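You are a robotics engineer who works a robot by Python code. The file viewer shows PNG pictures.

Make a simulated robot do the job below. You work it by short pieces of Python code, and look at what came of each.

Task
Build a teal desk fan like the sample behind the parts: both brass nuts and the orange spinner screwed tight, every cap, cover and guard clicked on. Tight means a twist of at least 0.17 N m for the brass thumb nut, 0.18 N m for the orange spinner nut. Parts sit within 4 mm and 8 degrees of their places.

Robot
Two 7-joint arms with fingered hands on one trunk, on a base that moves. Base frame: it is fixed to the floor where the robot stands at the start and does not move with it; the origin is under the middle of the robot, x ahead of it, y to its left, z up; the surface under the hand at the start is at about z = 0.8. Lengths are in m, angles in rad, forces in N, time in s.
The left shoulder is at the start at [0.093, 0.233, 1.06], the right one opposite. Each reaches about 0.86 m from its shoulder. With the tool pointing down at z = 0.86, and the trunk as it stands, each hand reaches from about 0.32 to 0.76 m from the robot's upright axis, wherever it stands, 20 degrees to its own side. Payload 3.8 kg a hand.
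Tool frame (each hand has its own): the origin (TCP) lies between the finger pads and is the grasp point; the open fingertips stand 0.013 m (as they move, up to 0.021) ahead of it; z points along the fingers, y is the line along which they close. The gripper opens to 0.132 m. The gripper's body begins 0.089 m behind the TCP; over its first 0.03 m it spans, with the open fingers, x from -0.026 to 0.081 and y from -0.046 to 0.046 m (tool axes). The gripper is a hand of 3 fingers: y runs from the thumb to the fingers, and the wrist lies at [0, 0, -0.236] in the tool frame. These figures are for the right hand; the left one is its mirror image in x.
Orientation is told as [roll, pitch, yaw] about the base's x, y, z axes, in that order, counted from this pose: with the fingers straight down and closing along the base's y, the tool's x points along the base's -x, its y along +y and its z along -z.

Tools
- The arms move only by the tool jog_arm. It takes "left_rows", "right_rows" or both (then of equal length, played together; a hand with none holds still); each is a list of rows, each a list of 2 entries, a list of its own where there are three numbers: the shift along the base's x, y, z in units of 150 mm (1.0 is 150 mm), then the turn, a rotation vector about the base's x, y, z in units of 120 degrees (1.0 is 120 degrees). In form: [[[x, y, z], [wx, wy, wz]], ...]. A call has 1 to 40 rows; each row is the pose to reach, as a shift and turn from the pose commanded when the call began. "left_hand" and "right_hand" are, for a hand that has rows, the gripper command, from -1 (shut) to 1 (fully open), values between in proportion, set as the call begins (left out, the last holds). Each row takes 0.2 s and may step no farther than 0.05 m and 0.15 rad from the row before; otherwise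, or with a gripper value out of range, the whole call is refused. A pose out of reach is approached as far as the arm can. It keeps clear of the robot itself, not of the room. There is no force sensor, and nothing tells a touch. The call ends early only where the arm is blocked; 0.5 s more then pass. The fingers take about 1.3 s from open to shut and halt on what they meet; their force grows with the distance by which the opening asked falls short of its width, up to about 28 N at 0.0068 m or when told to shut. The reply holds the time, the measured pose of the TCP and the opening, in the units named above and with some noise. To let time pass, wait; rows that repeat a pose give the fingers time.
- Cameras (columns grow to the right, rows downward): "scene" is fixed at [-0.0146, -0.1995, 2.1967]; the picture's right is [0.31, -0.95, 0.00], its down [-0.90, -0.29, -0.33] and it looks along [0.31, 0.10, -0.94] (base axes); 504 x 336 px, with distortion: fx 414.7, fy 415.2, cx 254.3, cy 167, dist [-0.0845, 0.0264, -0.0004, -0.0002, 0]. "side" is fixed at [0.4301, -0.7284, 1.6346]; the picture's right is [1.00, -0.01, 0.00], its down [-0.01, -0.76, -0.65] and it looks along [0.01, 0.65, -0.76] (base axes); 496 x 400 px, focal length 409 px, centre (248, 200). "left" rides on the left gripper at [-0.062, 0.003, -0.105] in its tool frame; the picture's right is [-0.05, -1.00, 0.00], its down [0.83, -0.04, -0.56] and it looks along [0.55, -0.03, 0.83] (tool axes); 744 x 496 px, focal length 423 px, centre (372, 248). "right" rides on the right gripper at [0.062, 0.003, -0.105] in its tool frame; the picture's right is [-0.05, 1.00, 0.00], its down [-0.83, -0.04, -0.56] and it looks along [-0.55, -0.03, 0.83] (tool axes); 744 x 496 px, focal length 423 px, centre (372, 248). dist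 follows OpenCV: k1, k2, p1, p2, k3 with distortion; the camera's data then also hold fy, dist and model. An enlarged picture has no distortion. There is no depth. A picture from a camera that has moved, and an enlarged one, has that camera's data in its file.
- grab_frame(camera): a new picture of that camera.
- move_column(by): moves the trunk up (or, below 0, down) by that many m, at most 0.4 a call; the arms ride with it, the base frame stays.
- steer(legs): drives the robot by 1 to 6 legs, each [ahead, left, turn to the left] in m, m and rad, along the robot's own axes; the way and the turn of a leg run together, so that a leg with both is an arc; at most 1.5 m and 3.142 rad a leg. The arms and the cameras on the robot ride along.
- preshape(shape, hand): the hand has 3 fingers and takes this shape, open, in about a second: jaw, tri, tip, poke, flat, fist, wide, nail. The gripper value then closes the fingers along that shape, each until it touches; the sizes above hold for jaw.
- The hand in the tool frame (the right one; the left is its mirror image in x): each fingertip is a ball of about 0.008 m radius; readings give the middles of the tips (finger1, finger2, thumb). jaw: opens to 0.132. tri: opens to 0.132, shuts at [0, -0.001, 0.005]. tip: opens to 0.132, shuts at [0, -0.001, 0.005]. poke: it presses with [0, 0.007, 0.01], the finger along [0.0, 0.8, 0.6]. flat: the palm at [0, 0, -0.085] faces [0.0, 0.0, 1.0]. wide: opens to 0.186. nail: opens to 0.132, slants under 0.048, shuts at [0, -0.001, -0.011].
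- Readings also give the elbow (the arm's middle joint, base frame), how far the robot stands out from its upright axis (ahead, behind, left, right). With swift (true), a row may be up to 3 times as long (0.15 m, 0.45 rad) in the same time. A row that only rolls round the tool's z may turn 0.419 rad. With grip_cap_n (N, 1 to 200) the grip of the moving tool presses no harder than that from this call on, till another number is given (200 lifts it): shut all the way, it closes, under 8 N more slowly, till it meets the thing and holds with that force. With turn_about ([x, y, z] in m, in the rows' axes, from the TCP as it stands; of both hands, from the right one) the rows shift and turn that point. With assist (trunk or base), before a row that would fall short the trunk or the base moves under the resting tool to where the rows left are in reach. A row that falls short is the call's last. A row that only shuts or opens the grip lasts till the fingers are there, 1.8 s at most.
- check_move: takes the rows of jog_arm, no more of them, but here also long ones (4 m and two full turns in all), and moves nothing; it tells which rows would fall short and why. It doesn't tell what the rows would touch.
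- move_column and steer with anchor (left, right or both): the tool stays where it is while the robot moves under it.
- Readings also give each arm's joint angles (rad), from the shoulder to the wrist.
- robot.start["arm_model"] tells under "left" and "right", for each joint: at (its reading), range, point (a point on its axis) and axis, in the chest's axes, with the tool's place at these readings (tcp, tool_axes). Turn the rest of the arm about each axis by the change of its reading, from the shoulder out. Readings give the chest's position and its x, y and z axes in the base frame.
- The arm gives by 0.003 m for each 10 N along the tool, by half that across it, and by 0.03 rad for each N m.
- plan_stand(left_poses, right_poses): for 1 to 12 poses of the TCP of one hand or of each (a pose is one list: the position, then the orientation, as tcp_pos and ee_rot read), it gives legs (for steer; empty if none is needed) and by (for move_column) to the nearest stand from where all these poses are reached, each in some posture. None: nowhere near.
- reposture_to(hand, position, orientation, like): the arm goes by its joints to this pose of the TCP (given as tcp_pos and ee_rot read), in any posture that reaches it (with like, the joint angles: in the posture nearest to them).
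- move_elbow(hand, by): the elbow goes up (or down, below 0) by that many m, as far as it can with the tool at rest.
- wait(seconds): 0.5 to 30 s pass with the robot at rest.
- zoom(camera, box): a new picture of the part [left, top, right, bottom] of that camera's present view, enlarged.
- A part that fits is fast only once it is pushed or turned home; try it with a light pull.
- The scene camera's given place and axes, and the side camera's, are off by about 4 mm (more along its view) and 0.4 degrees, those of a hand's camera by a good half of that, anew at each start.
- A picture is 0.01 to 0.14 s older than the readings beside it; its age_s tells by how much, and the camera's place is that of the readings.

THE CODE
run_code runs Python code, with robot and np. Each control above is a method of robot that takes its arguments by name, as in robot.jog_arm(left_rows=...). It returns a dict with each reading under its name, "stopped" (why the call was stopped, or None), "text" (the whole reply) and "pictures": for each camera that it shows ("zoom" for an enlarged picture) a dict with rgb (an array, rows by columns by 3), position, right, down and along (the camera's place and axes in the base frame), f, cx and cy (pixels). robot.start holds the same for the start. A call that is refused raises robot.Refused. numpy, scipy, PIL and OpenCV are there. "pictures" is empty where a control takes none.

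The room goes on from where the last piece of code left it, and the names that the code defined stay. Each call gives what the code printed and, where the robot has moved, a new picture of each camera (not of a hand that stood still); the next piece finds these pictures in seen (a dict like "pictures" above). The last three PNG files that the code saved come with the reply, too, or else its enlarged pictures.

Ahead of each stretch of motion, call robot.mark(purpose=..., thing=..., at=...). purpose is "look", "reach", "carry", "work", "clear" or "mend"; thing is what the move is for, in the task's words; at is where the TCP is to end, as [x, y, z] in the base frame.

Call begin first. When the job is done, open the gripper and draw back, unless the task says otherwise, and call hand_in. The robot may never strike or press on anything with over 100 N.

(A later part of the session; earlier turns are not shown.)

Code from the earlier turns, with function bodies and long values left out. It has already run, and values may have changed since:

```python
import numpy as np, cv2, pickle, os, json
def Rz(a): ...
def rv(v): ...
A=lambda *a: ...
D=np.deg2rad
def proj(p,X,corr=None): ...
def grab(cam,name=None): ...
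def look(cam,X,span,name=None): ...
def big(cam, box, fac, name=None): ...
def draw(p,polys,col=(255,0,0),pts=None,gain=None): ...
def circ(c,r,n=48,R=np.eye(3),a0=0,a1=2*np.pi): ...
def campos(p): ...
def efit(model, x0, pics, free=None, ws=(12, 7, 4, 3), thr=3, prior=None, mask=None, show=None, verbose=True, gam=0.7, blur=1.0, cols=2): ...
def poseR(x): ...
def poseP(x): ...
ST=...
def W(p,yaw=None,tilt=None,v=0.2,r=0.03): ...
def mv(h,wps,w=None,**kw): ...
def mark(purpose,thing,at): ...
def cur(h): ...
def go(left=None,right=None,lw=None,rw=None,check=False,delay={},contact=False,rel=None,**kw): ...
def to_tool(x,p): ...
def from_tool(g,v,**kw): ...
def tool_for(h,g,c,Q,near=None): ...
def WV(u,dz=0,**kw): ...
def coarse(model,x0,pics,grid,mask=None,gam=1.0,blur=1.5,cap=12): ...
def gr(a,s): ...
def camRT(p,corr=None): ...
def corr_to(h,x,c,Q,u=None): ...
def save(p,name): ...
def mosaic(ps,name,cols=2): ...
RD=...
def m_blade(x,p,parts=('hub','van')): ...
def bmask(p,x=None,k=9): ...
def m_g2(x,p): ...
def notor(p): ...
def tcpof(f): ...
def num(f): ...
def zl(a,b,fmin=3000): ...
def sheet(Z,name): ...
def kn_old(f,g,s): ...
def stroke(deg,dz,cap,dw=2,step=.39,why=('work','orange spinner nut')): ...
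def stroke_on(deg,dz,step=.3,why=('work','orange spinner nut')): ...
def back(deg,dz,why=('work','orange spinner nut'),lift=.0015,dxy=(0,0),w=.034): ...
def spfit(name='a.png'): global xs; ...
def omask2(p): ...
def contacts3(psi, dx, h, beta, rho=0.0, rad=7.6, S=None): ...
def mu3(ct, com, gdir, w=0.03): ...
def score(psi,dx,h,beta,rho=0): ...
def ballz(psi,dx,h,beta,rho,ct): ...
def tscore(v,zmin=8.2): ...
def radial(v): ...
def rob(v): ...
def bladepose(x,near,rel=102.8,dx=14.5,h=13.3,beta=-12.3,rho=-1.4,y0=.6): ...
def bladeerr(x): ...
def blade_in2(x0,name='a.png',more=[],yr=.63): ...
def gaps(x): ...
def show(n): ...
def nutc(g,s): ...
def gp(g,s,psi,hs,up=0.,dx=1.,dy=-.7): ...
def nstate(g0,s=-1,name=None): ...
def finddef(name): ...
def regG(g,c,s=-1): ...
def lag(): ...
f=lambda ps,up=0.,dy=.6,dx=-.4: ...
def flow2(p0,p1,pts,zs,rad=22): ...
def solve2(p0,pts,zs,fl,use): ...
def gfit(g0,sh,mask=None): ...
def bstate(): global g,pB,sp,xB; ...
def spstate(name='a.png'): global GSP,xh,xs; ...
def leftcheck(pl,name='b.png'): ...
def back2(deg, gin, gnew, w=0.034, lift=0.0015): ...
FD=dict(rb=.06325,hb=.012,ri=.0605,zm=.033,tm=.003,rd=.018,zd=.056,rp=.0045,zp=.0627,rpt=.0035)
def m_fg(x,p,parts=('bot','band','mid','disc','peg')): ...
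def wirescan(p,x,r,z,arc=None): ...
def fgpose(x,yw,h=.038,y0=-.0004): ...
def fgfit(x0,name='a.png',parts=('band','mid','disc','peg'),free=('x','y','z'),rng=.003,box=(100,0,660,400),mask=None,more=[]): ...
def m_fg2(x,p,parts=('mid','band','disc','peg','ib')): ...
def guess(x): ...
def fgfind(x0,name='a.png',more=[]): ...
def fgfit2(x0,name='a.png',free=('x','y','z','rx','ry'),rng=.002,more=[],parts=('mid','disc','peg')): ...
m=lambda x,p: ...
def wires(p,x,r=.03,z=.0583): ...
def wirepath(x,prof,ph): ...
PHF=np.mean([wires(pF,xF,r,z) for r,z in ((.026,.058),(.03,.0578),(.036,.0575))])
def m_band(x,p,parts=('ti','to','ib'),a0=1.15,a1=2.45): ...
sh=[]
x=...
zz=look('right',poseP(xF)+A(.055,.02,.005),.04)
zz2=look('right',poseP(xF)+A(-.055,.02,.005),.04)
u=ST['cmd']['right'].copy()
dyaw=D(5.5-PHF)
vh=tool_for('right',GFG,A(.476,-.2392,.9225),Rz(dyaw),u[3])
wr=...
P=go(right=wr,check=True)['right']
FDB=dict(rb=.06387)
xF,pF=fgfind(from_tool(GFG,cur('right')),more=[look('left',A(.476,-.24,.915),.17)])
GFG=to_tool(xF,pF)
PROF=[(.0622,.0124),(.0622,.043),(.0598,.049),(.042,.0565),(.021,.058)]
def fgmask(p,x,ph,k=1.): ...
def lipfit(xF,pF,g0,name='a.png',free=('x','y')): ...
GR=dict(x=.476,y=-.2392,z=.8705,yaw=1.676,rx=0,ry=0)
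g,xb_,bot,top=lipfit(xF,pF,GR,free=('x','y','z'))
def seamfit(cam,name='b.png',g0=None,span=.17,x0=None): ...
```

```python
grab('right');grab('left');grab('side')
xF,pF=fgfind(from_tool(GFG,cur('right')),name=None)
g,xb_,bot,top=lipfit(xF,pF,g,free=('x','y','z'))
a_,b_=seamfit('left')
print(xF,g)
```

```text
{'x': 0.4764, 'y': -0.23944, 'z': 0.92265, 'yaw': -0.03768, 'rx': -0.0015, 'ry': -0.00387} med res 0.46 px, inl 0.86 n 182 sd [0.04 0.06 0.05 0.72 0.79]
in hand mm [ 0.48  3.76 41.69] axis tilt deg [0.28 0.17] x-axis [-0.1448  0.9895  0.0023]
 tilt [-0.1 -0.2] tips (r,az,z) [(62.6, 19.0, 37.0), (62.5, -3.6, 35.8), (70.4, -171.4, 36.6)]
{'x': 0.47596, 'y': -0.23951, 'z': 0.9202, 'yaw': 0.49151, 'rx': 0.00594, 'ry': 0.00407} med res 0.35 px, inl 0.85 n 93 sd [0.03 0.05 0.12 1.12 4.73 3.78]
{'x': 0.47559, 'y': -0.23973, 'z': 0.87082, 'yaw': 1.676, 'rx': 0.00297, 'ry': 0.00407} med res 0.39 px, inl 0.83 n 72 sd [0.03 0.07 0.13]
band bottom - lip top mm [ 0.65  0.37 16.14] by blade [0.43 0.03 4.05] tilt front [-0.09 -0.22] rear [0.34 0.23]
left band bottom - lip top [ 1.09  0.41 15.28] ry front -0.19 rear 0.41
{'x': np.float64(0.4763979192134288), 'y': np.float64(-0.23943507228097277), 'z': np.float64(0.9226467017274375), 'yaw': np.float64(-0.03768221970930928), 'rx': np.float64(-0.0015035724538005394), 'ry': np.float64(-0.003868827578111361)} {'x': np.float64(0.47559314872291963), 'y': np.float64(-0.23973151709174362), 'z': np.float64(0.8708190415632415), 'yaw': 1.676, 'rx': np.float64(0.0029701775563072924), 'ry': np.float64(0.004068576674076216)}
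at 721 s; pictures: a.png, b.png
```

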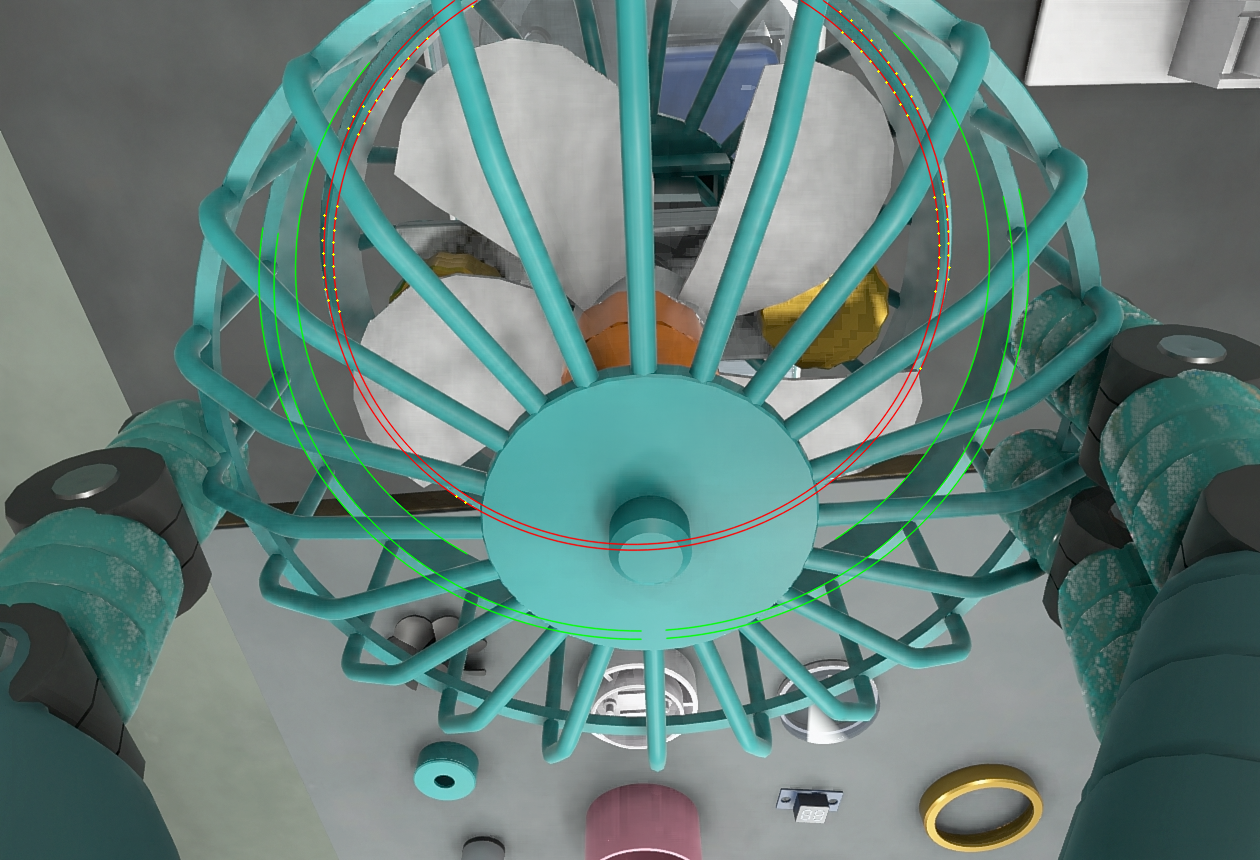

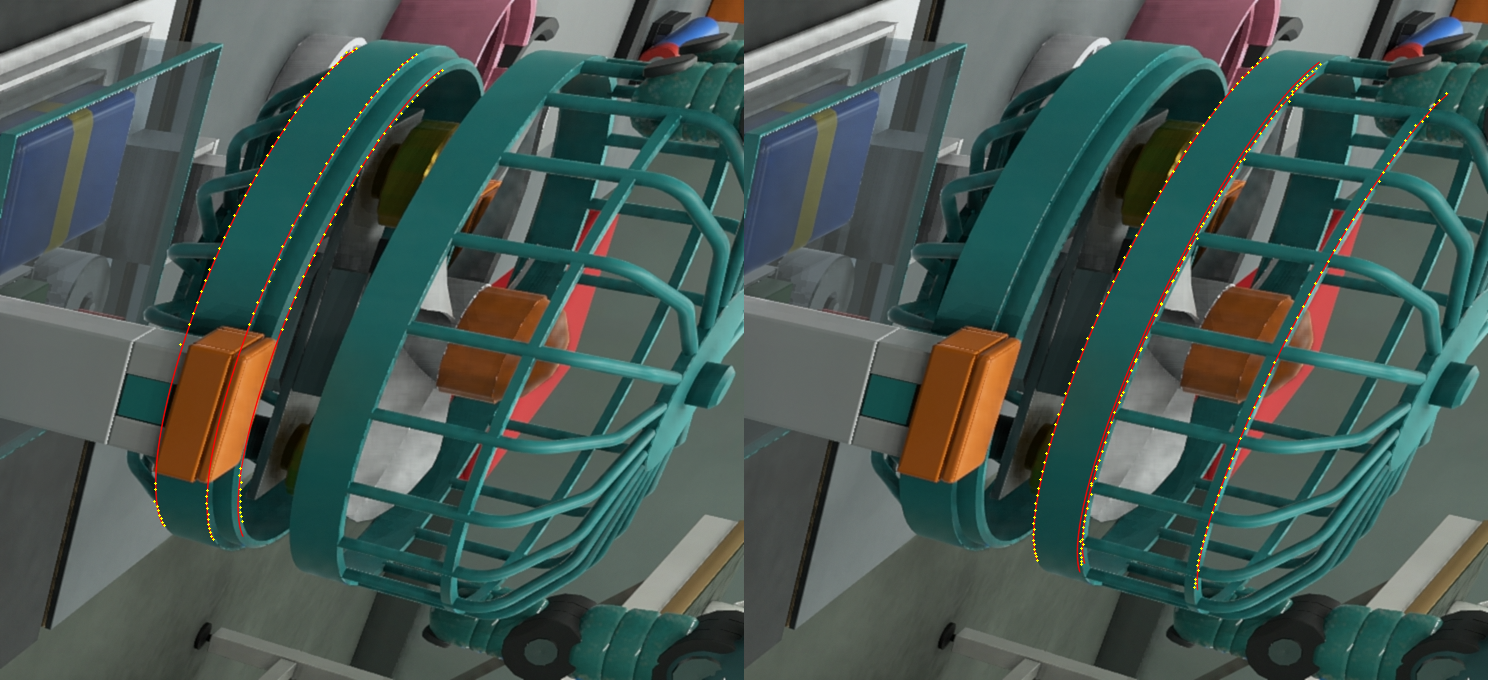

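```python
Q=rv([D(.2),D(.3),0])@Rz(xF['yaw'])
c=poseP(xF)+A(-.0008,-.0003,-.0135)
u=corr_to('right',xF,c,Q,u=ST['cmd']['right']); print(u, ST['cmd']['right'])
mark('carry','front guard',u)
mv('right',[WV(u,v=.04)])
xF,pF=fgfind(from_tool(GFG,cur('right')),name=None)
g,xb_,bot,top=lipfit(xF,pF,g,free=('x','y','z'))
grab('left'); a_,b_=seamfit('left')
```

```text
[ 0.472  -0.241   0.9508 -1.4632  0.0087  0.0028] [ 0.4725 -0.2405  0.9643 -1.4632  0.0037 -0.0063]
t 721.6 right p [ 0.4719 -0.2412  0.951 ] yaw -83.81 tilt [0.5  0.16] | meas-cmd mm [-0.7 -0.8  0.6] deg [0.12 0.02 0.02] | w 0.1164 tips [[0.0123, 0.0654, 0.0049], [-0.0122, 0.065, 0.006], [0.0003, -0.0665, 0.0049]] q [2.354, 1.742, -1.36, 2.443, 2.086, -1.599, 1.216]
{'x': 0.47545, 'y': -0.23995, 'z': 0.90926, 'yaw': -0.03718, 'rx': 0.0033, 'ry': 0.00526} med res 0.47 px, inl 0.83 n 183 sd [0.03 0.06 0.05 0.74 0.78]
in hand mm [ 0.45  3.77 41.72] axis tilt deg [0.29 0.17] x-axis [-0.1448  0.9895  0.0022]
 tilt [0.2 0.3] tips (r,az,z) [(62.6, 19.1, 37.1), (62.5, -3.5, 35.8), (70.4, -171.4, 36.6)]
{'x': 0.47639, 'y': -0.24043, 'z': 0.92034, 'yaw': 0.48961, 'rx': 0.00343, 'ry': 0.00268} med res 0.27 px, inl 0.92 n 79 sd [0.03 0.06 0.14 1.19 6.09 4.22]
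{'x': 0.47609, 'y': -0.24069, 'z': 0.87088, 'yaw': 1.676, 'rx': 0.00171, 'ry': 0.00268} med res 0.35 px, inl 0.84 n 76 sd [0.03 0.06 0.11]
band bottom - lip top mm [-0.75  0.81  2.7 ] by blade [-0.95  0.48 -9.47] tilt front [0.19 0.3 ] rear [0.2  0.15]
left band bottom - lip top [-0.94  0.81  2.91] ry front 0.55 rear 0.01
at 722 s; pictures: scene, right, side, a.png, b.png
```

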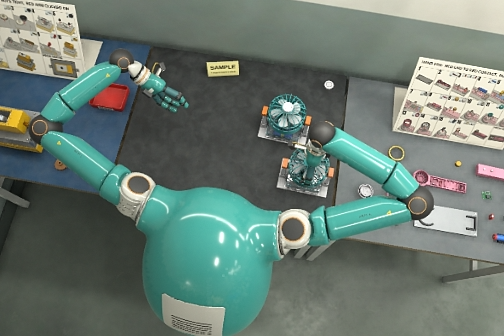

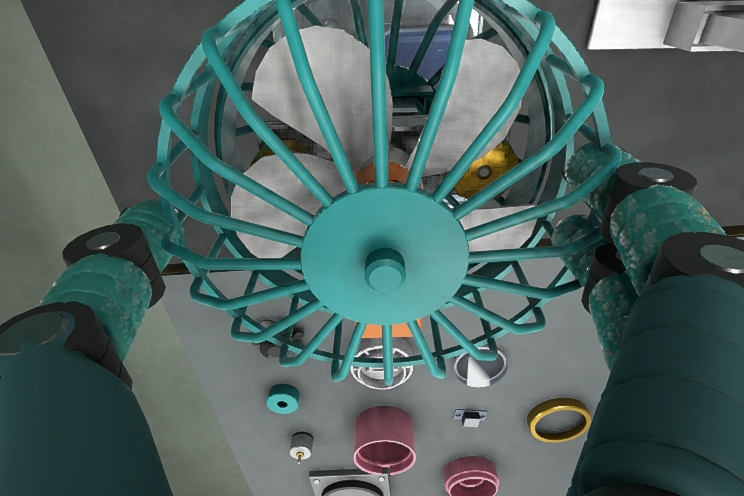

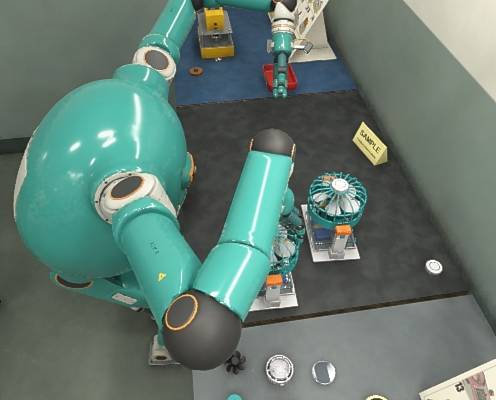

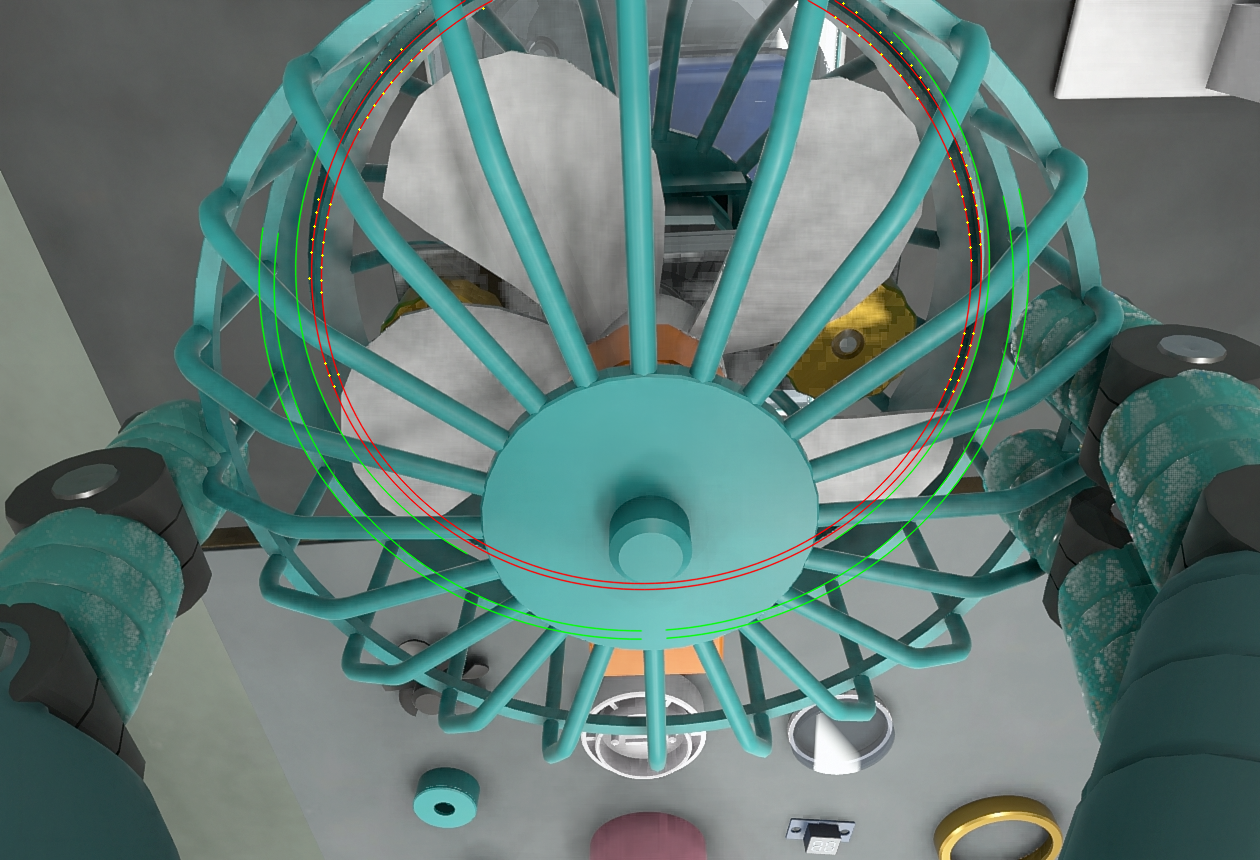

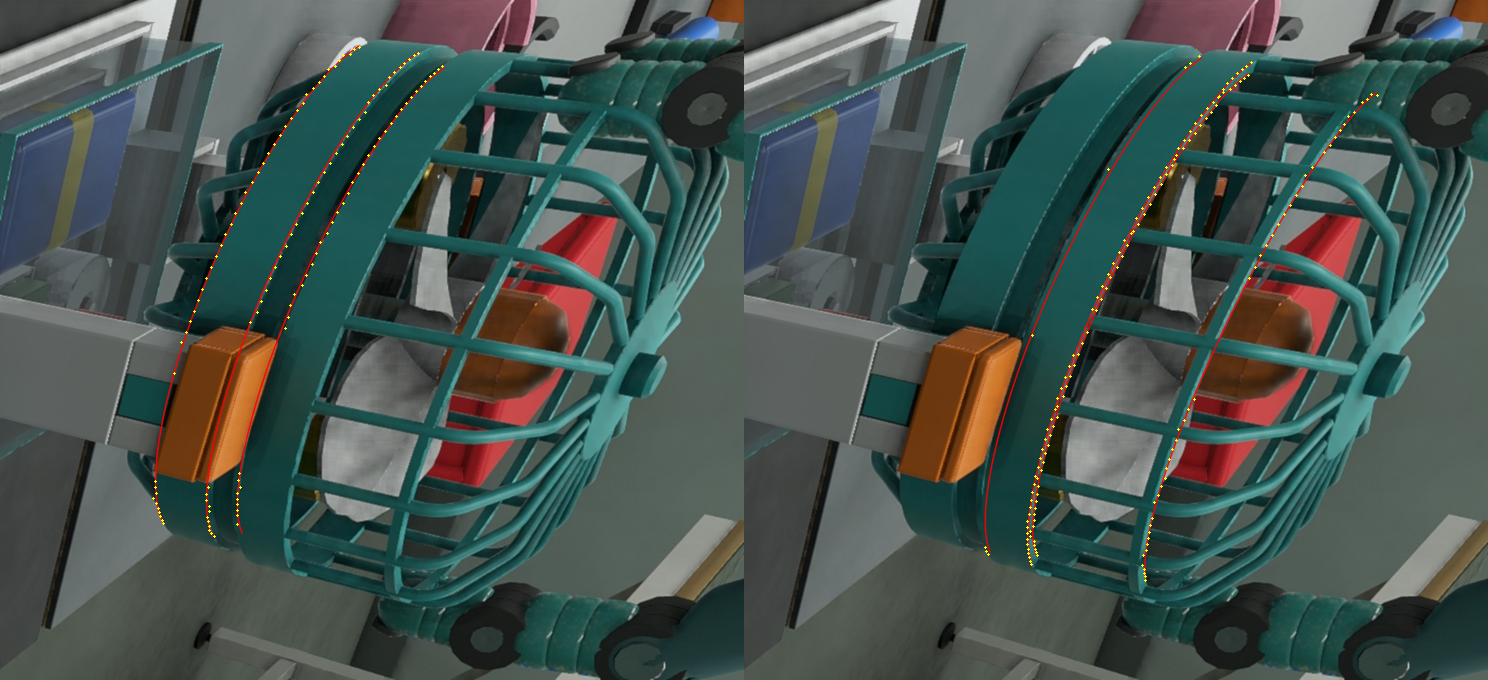

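```python
u=ST['cmd']['right']+A(.0007,-.0006,-.0020,0,0,-D(.1))
mv('right',[WV(u,v=.03)])
xF,pF=fgfind(from_tool(GFG,cur('right')),name=None)
g,xb_,bot,top=lipfit(xF,pF,g,free=('x','y','z'))
grab('left'); a_,b_=seamfit('left')
```

```text
t 722.2 right p [ 0.4725 -0.2419  0.949 ] yaw -83.80 tilt [0.5  0.07] | meas-cmd mm [-0.3 -0.5  0.2] deg [0.04 0.01 0.03] | w 0.1164 tips [[0.0123, 0.0654, 0.0049], [-0.0122, 0.065, 0.006], [0.0003, -0.0665, 0.0049]] q [2.347, 1.747, -1.363, 2.443, 2.079, -1.597, 1.211]
{'x': 0.47616, 'y': -0.24064, 'z': 0.90732, 'yaw': -0.03705, 'rx': 0.00329, 'ry': 0.00345} med res 0.46 px, inl 0.85 n 182 sd [0.03 0.05 0.05 0.73 0.79]
in hand mm [ 0.45  3.78 41.72] axis tilt deg [0.3  0.16] x-axis [-0.1448  0.9895  0.0021]
 tilt [0.2 0.2] tips (r,az,z) [(62.6, 19.1, 37.1), (62.4, -3.5, 35.8), (70.4, -171.4, 36.6)]
{'x': 0.47579, 'y': -0.23982, 'z': 0.92004, 'yaw': 0.49002, 'rx': 0.00312, 'ry': 0.00108} med res 0.28 px, inl 0.93 n 69 sd [0.04 0.06 0.15 1.35 6.28 5.01]
{'x': 0.47555, 'y': -0.2401, 'z': 0.87061, 'yaw': 1.676, 'rx': 0.00156, 'ry': 0.00108} med res 0.34 px, inl 0.90 n 68 sd [0.03 0.05 0.1 ]
band bottom - lip top mm [ 0.58 -0.5   1.02] by blade [  0.38  -0.83 -11.12] tilt front [0.19 0.2 ] rear [0.18 0.06]
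left band bottom - lip top [ 1.07 -0.49  0.59] ry front 0.45 rear 0.24
at 722 s; pictures: scene, side, a.png, b.png
```

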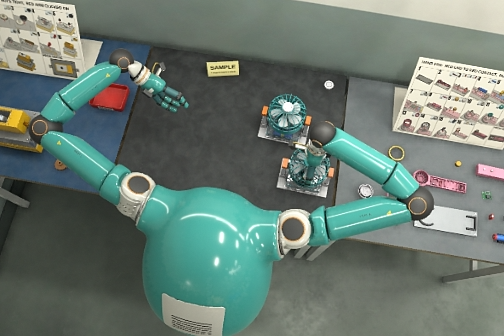

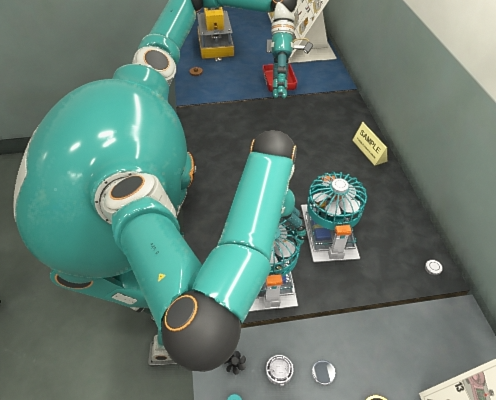

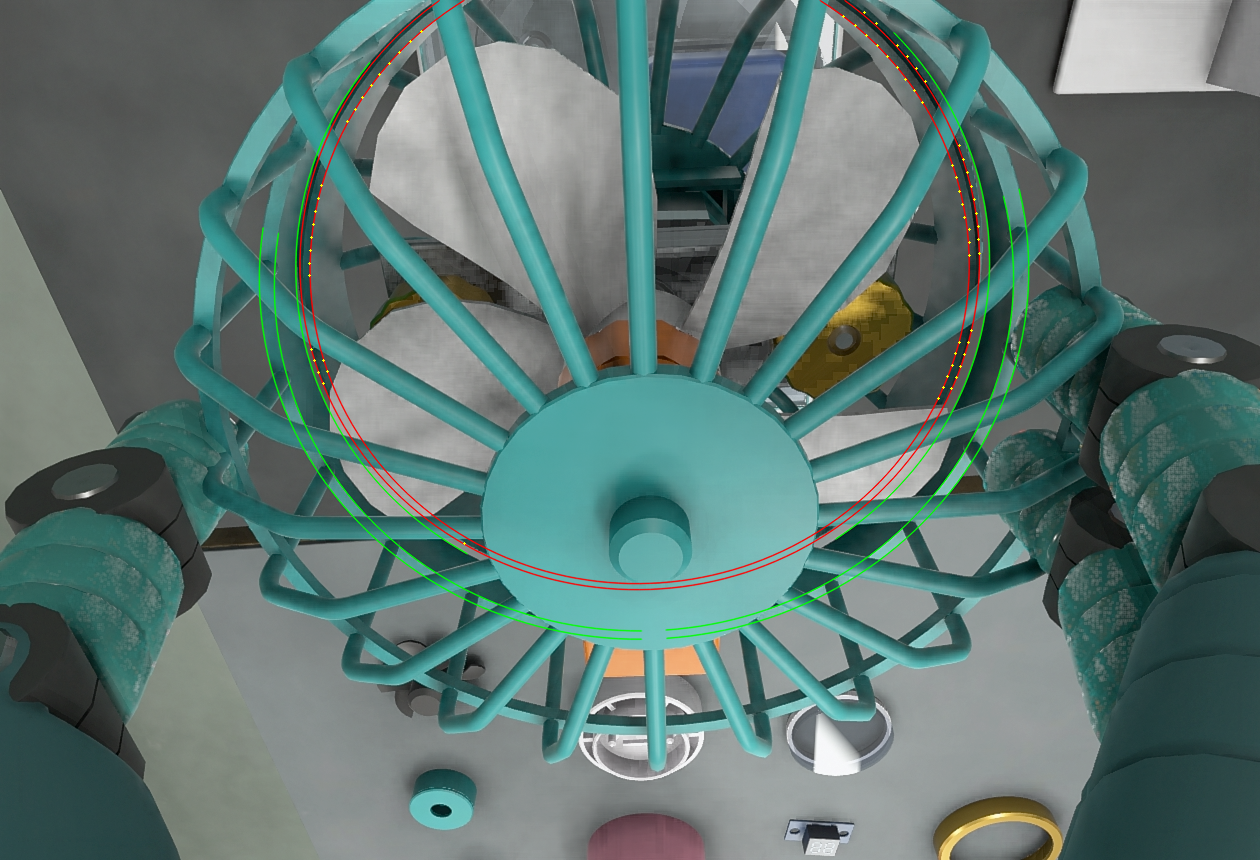

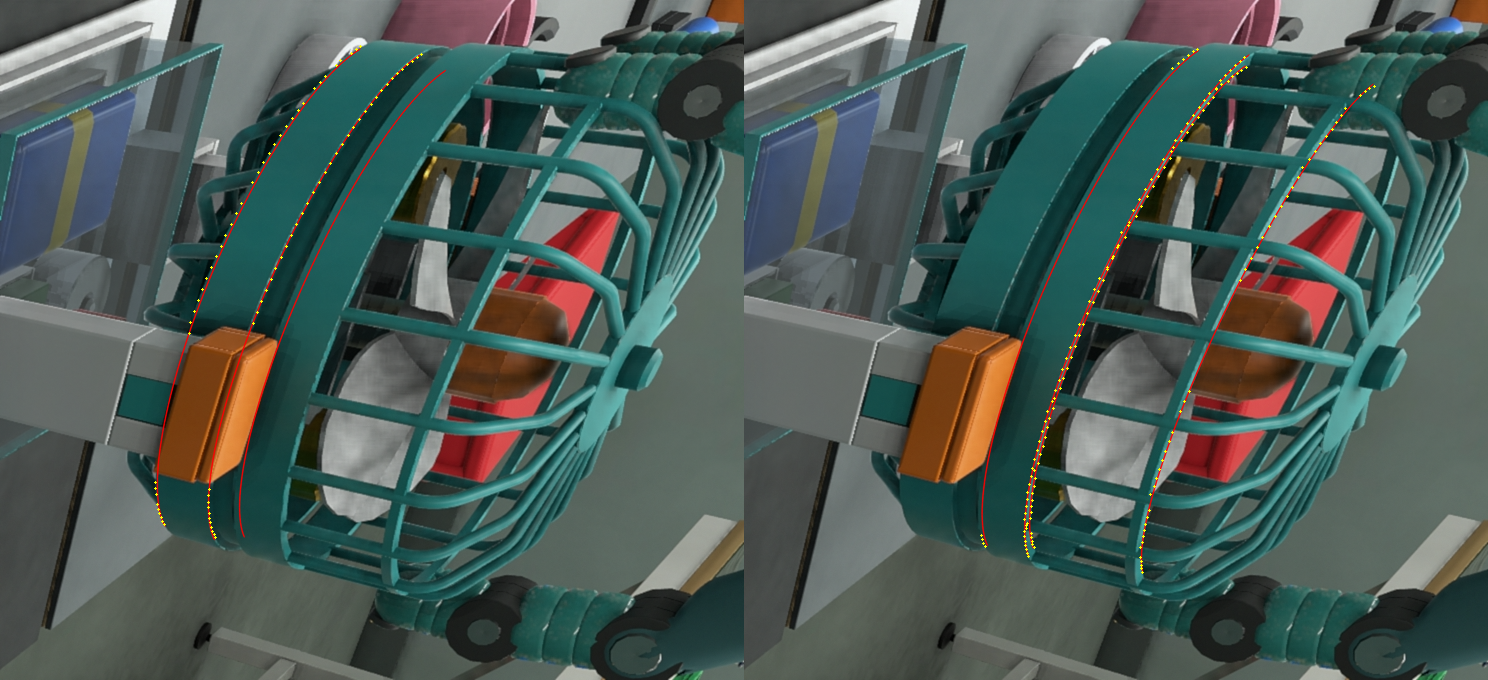

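```python
u=ST['cmd']['right']+A(-.00045,.00032,0,0,0,0)
mv('right',[WV(u,-.0005,v=.02,r=.0003),WV(u,-.0045,v=.012)],contact=True)
xF,pF=fgfind(from_tool(GFG,cur('right')),name=None)
g,xb_,bot,top=lipfit(xF,pF,g,free=('x','y','z'))
grab('left'); a_,b_=seamfit('left')
```

```text
t 723.1 right p [ 0.4719 -0.2418  0.945 ] yaw -83.77 tilt [0.52 0.15] | meas-cmd mm [-0.1 -0.2  0.5] deg [0.03 0.02 0.08] | w 0.1163 tips [[0.0123, 0.0654, 0.0049], [-0.0122, 0.065, 0.006], [0.0003, -0.0665, 0.0049]] q [2.339, 1.744, -1.367, 2.45, 2.068, -1.587, 1.216]
{'x': 0.47555, 'y': -0.2405, 'z': 0.90333, 'yaw': -0.03653, 'rx': 0.00349, 'ry': 0.00491} med res 0.41 px, inl 0.85 n 185 sd [0.03 0.05 0.05 0.71 0.74]
in hand mm [ 0.5  3.8 41.7] axis tilt deg [0.3  0.17] x-axis [-0.1448  0.9895  0.0021]
 tilt [0.2 0.3] tips (r,az,z) [(62.6, 19.0, 37.0), (62.4, -3.6, 35.8), (70.4, -171.4, 36.6)]
{'x': 0.47552, 'y': -0.24023, 'z': 0.91999, 'yaw': 0.49047, 'rx': 0.01019, 'ry': -0.00153} med res 0.27 px, inl 0.91 n 67 sd [0.04 0.07 0.18 1.48 6.92 5.39]
{'x': 0.47519, 'y': -0.24106, 'z': 0.87101, 'yaw': 1.676, 'rx': 0.00509, 'ry': -0.00153} med res 1.25 px, inl 0.60 n 60 sd [0.06 0.07 0.17]
band bottom - lip top mm [ 0.4   0.71 -3.36] by blade [  0.01  -0.31 -15.05] tilt front [0.2  0.28] rear [ 0.58 -0.09]
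left band bottom - lip top [ 0.39  0.75 -3.08] ry front 0.49 rear 0.16
at 723 s; pictures: scene, right, side, a.png, b.png
```

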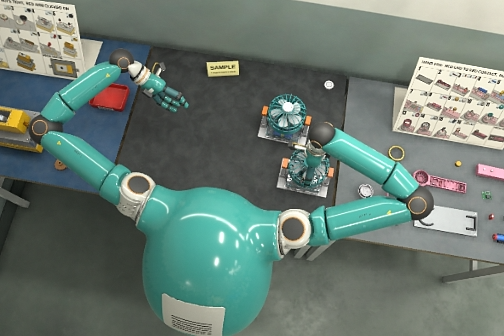

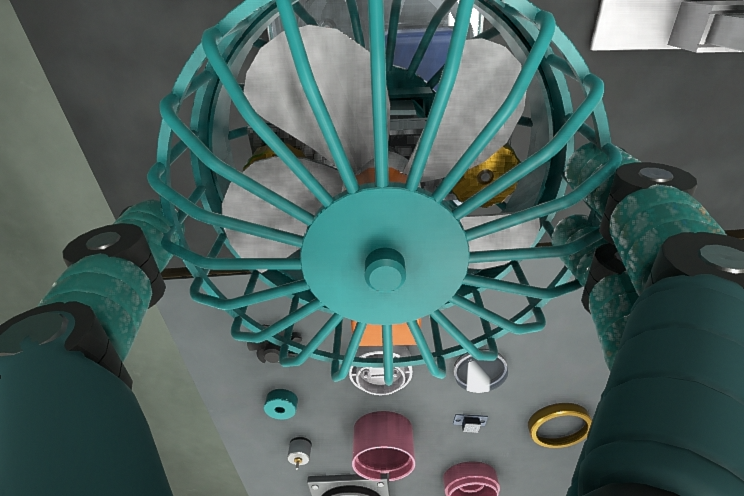

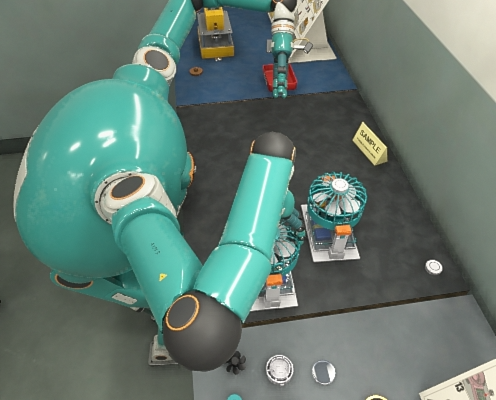

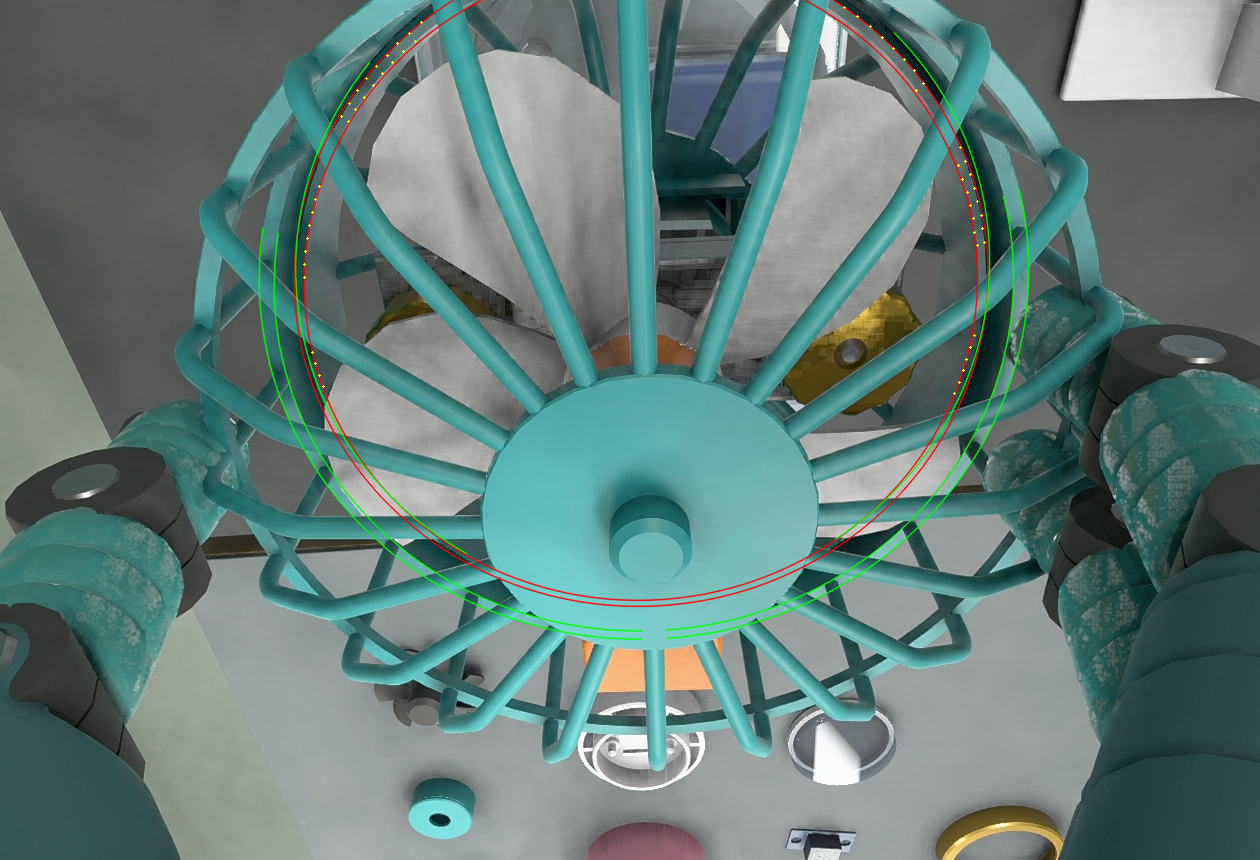

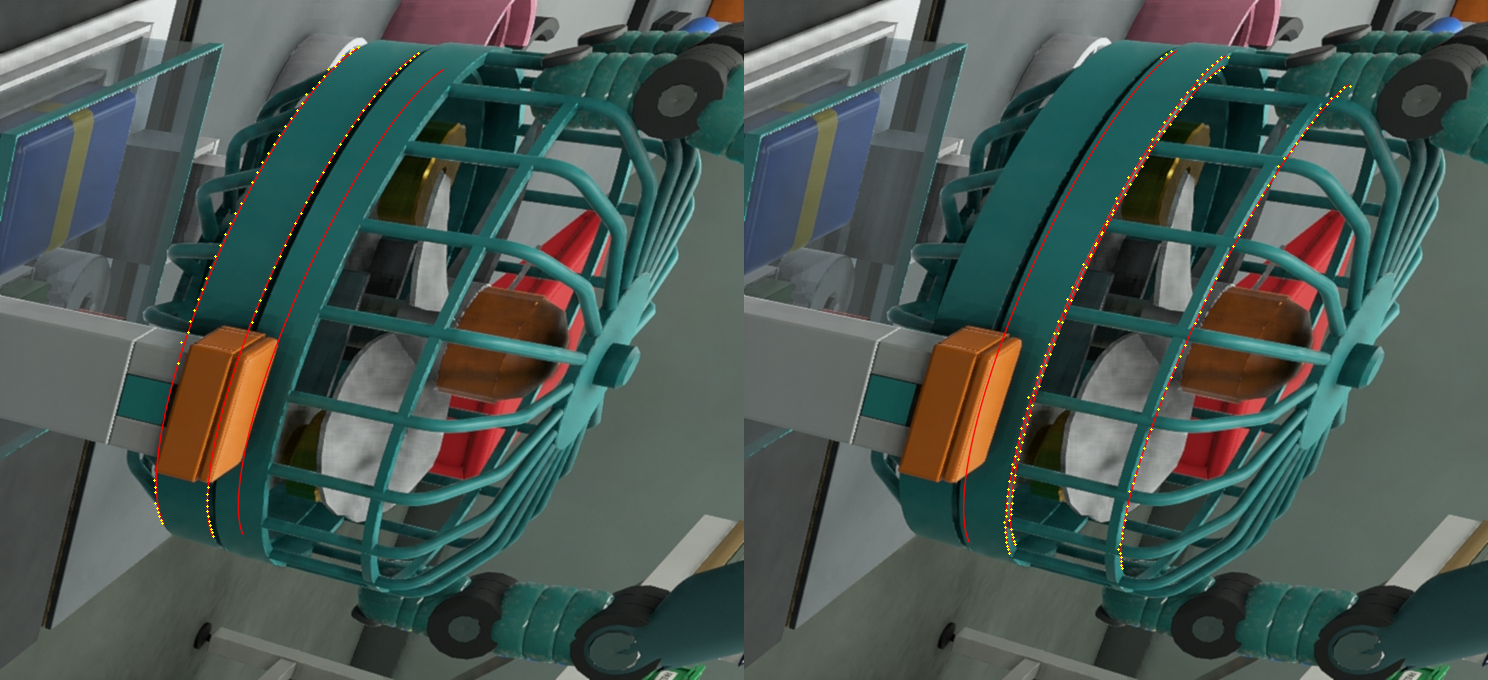

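```python
u=ST['cmd']['right'].copy(); mark('work','front guard',u+A(0,0,-.006,0,0,0))
mv('right',[WV(u,-.0058,v=.012)],contact=True)
xF,pF=fgfind(from_tool(GFG,cur('right')),name='a.png')
grab('left'); a_,b_=seamfit('left',g0=dict(GR))
```

```text
t 724.3 right p [ 0.4722 -0.2419  0.942 ] yaw -83.73 tilt [0.53 0.02] | meas-cmd mm [ 0.2 -0.3  3.3] deg [ 0.07  0.03 -0.05] | w 0.1163 tips [[0.0123, 0.0654, 0.0049], [-0.0122, 0.065, 0.006], [0.0003, -0.0665, 0.0049]] q [2.328, 1.745, -1.368, 2.457, 2.058, -1.576, 1.216]
{'x': 0.4758, 'y': -0.24077, 'z': 0.90143, 'yaw': -0.03581, 'rx': -0.0017, 'ry': 0.00654} med res 0.45 px, inl 0.87 n 190 sd [0.03 0.05 0.04 0.72 0.74]
in hand mm [ 0.31  3.65 40.61] axis tilt deg [0.59 0.42] x-axis [-0.1448  0.9894  0.0059]
 tilt [-0.1  0.4] tips (r,az,z) [(62.6, 19.0, 36.3), (62.4, -3.6, 34.9), (70.4, -171.4, 35.2)]
left band bottom - lip top [-0.32 -1.57 -5.59] ry front 0.61 rear 0.56
at 724 s; pictures: scene, right, side, a.png, b.png
```

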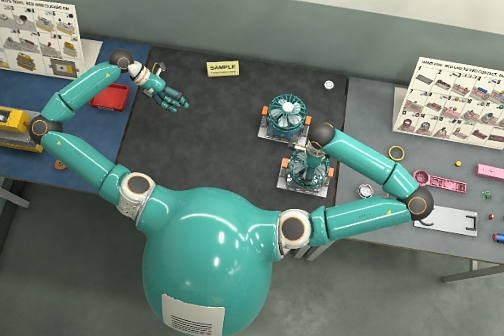

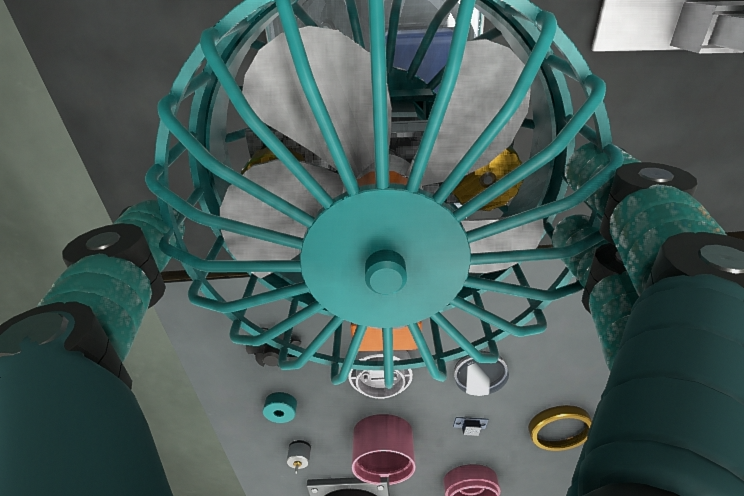

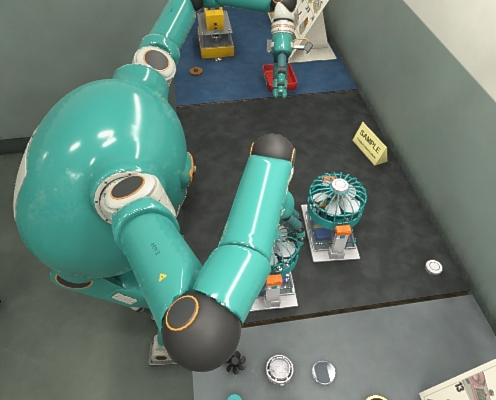

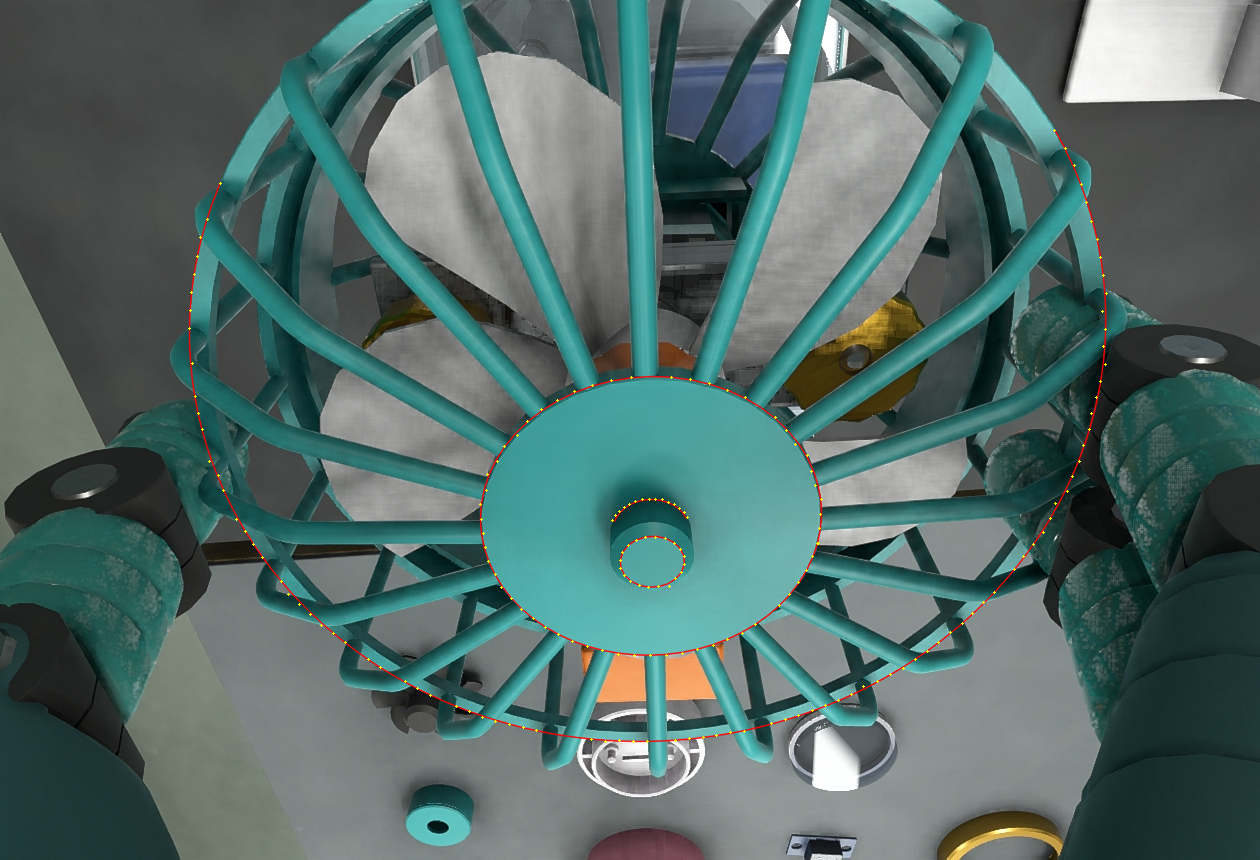

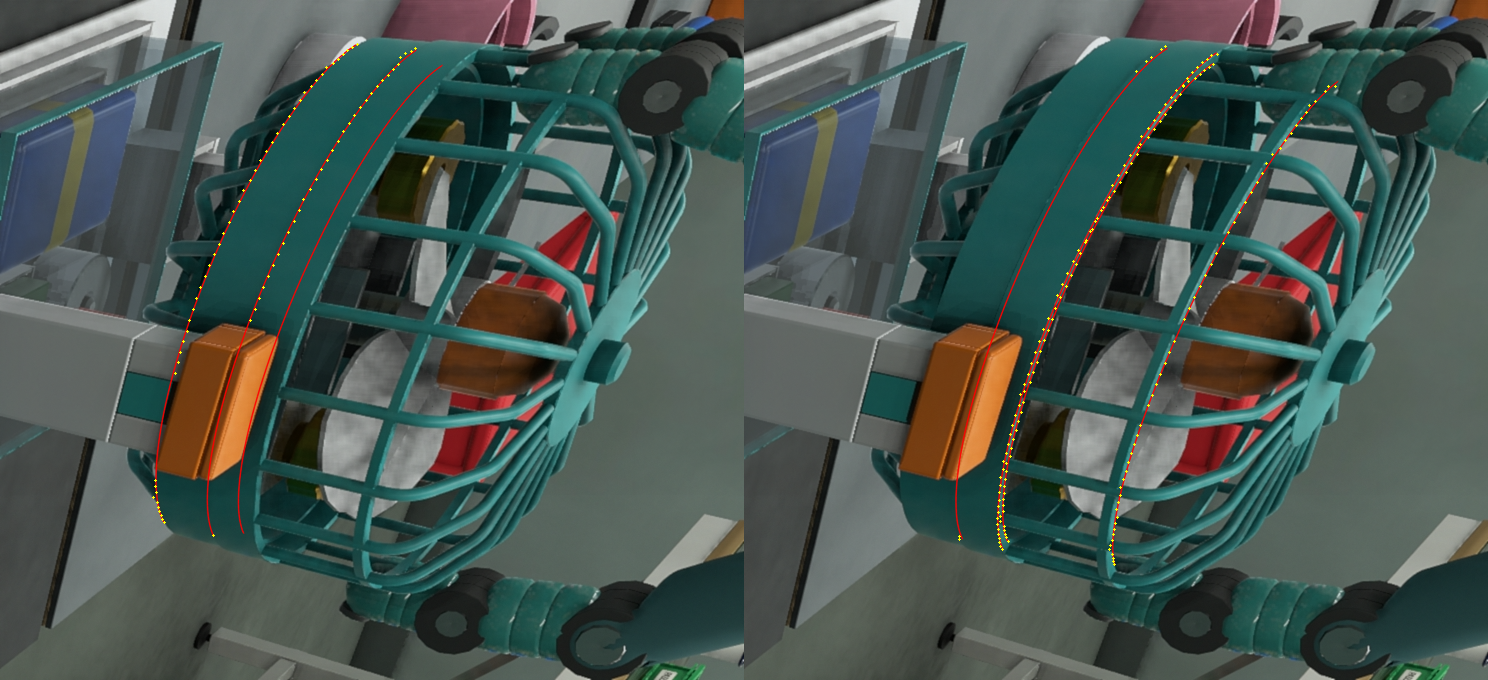

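```python
p=big('left',[570,0,700,150],6); 
q=look('side',A(.636,-.118,.91),.16)
q2=look('side',A(.476,-.24,.91),.16)
mosaic([p['rgb'],q['rgb']],'a.png')
print(ST['cmd']['right'],cur('right'))
```

```text
[ 0.472  -0.2415  0.9387 -1.4626  0.0088  0.0012] [ 0.4722 -0.2419  0.942  -1.4613  0.0093  0.0003]
at 724 s; pictures: a.png
```

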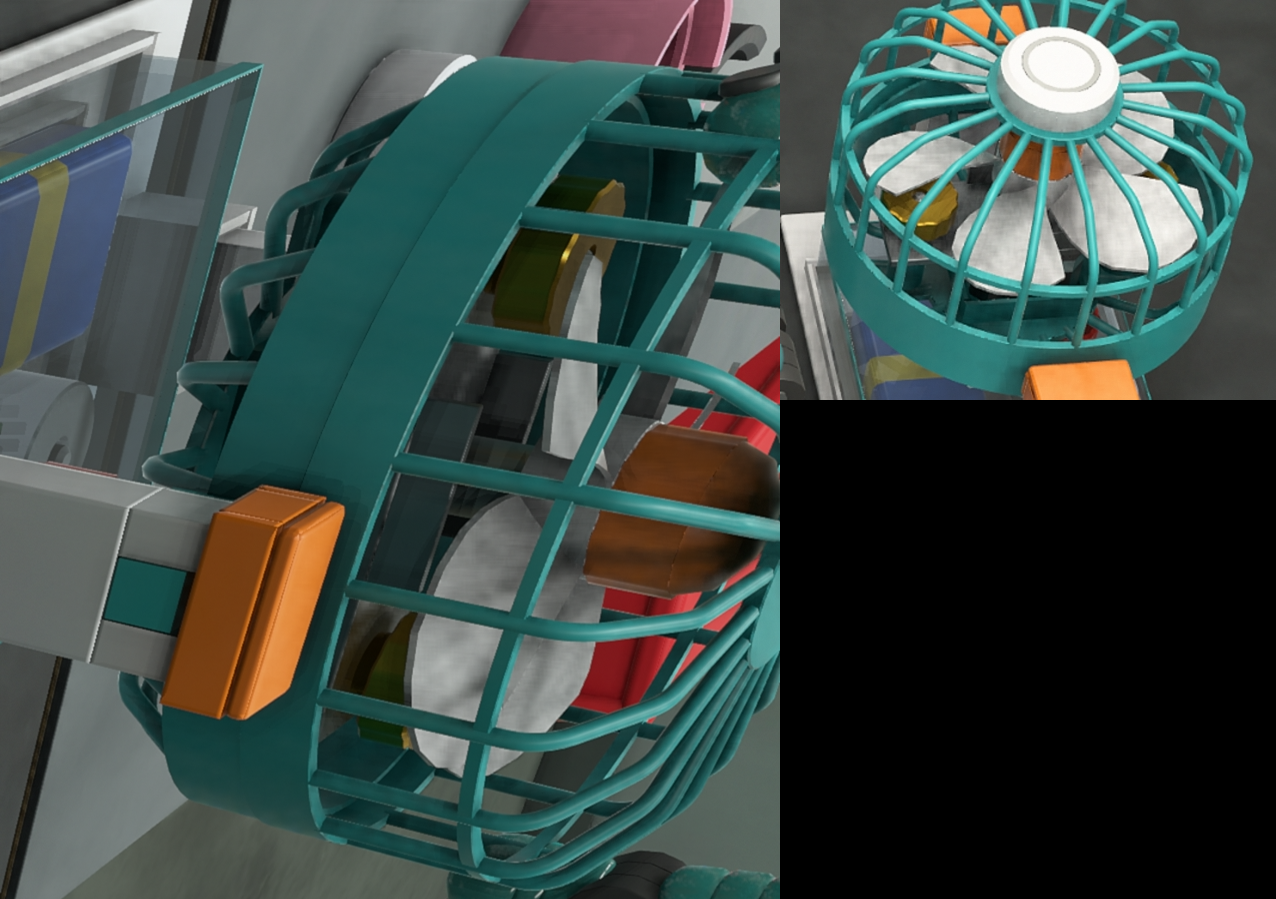

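```python
u=ST['cmd']['right'].copy()
mv('right',[WV(u,-.0025,v=.012)],contact=True)
xF1,pF1=fgfind(dict(xF),name=None)
zn=cur('right')[2]
u=ST['cmd']['right'].copy(); u[2]=zn+.0005+.0035
mv('right',[WV(u,v=.02)],contact=True)
xF,pF=fgfind(dict(xF,z=xF['z']+.001),name='a.png')
grab('left'); a_,b_=seamfit('left',g0=dict(GR)); 
p=big('left',[570,0,744,170],5); save(p['rgb'],'c.png')
```

```text
t 725.1 right p [ 0.472  -0.2405  0.9414] yaw -83.74 tilt [ 0.57 -0.26] | meas-cmd mm [-0.1  1.   5.2] deg [ 0.06  0.07 -0.32] | w 0.1165 tips [[0.0123, 0.0654, 0.0049], [-0.0122, 0.065, 0.006], [0.0003, -0.0665, 0.0049]] q [2.327, 1.747, -1.367, 2.463, 2.053, -1.573, 1.22]
{'x': 0.47595, 'y': -0.23947, 'z': 0.90156, 'yaw': -0.03581, 'rx': -0.00165, 'ry': 0.0043} med res 0.44 px, inl 0.82 n 186 sd [0.03 0.05 0.04 0.72 0.74]
in hand mm [ 0.24  3.87 39.85] axis tilt deg [0.6  0.57] x-axis [-0.1446  0.9895  0.0083]
 tilt [-0.1  0.2] tips (r,az,z) [(62.3, 19.1, 35.7), (62.1, -3.6, 34.3), (70.7, -171.4, 34.2)]
t 726.1 right p [ 0.472  -0.2418  0.9445] yaw -83.69 tilt [0.47 0.13] | meas-cmd mm [-0.  -0.3 -0.9] deg [ 0.11 -0.03  0.06] | w 0.1165 tips [[0.0123, 0.0654, 0.0049], [-0.0122, 0.065, 0.006], [0.0003, -0.0665, 0.0049]] q [2.33, 1.744, -1.36, 2.454, 2.066, -1.585, 1.218]
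{'x': 0.47588, 'y': -0.24043, 'z': 0.90257, 'yaw': -0.03581, 'rx': 0.00184, 'ry': 0.00363} med res 0.44 px, inl 0.83 n 186 sd [0.04 0.06 0.05 0.73 0.77]
in hand mm [ 0.59  4.02 41.88] axis tilt deg [0.36 0.12] x-axis [-0.1454  0.9894  0.0011]
 tilt [0.1 0.2] tips (r,az,z) [(62.4, 19.0, 37.2), (62.3, -3.7, 35.9), (70.6, -171.2, 36.8)]
left band bottom - lip top [-0.74 -1.23 -5.52] ry front 0.42 rear 0.01
at 726 s; pictures: scene, side, a.png, b.png, c.png
```

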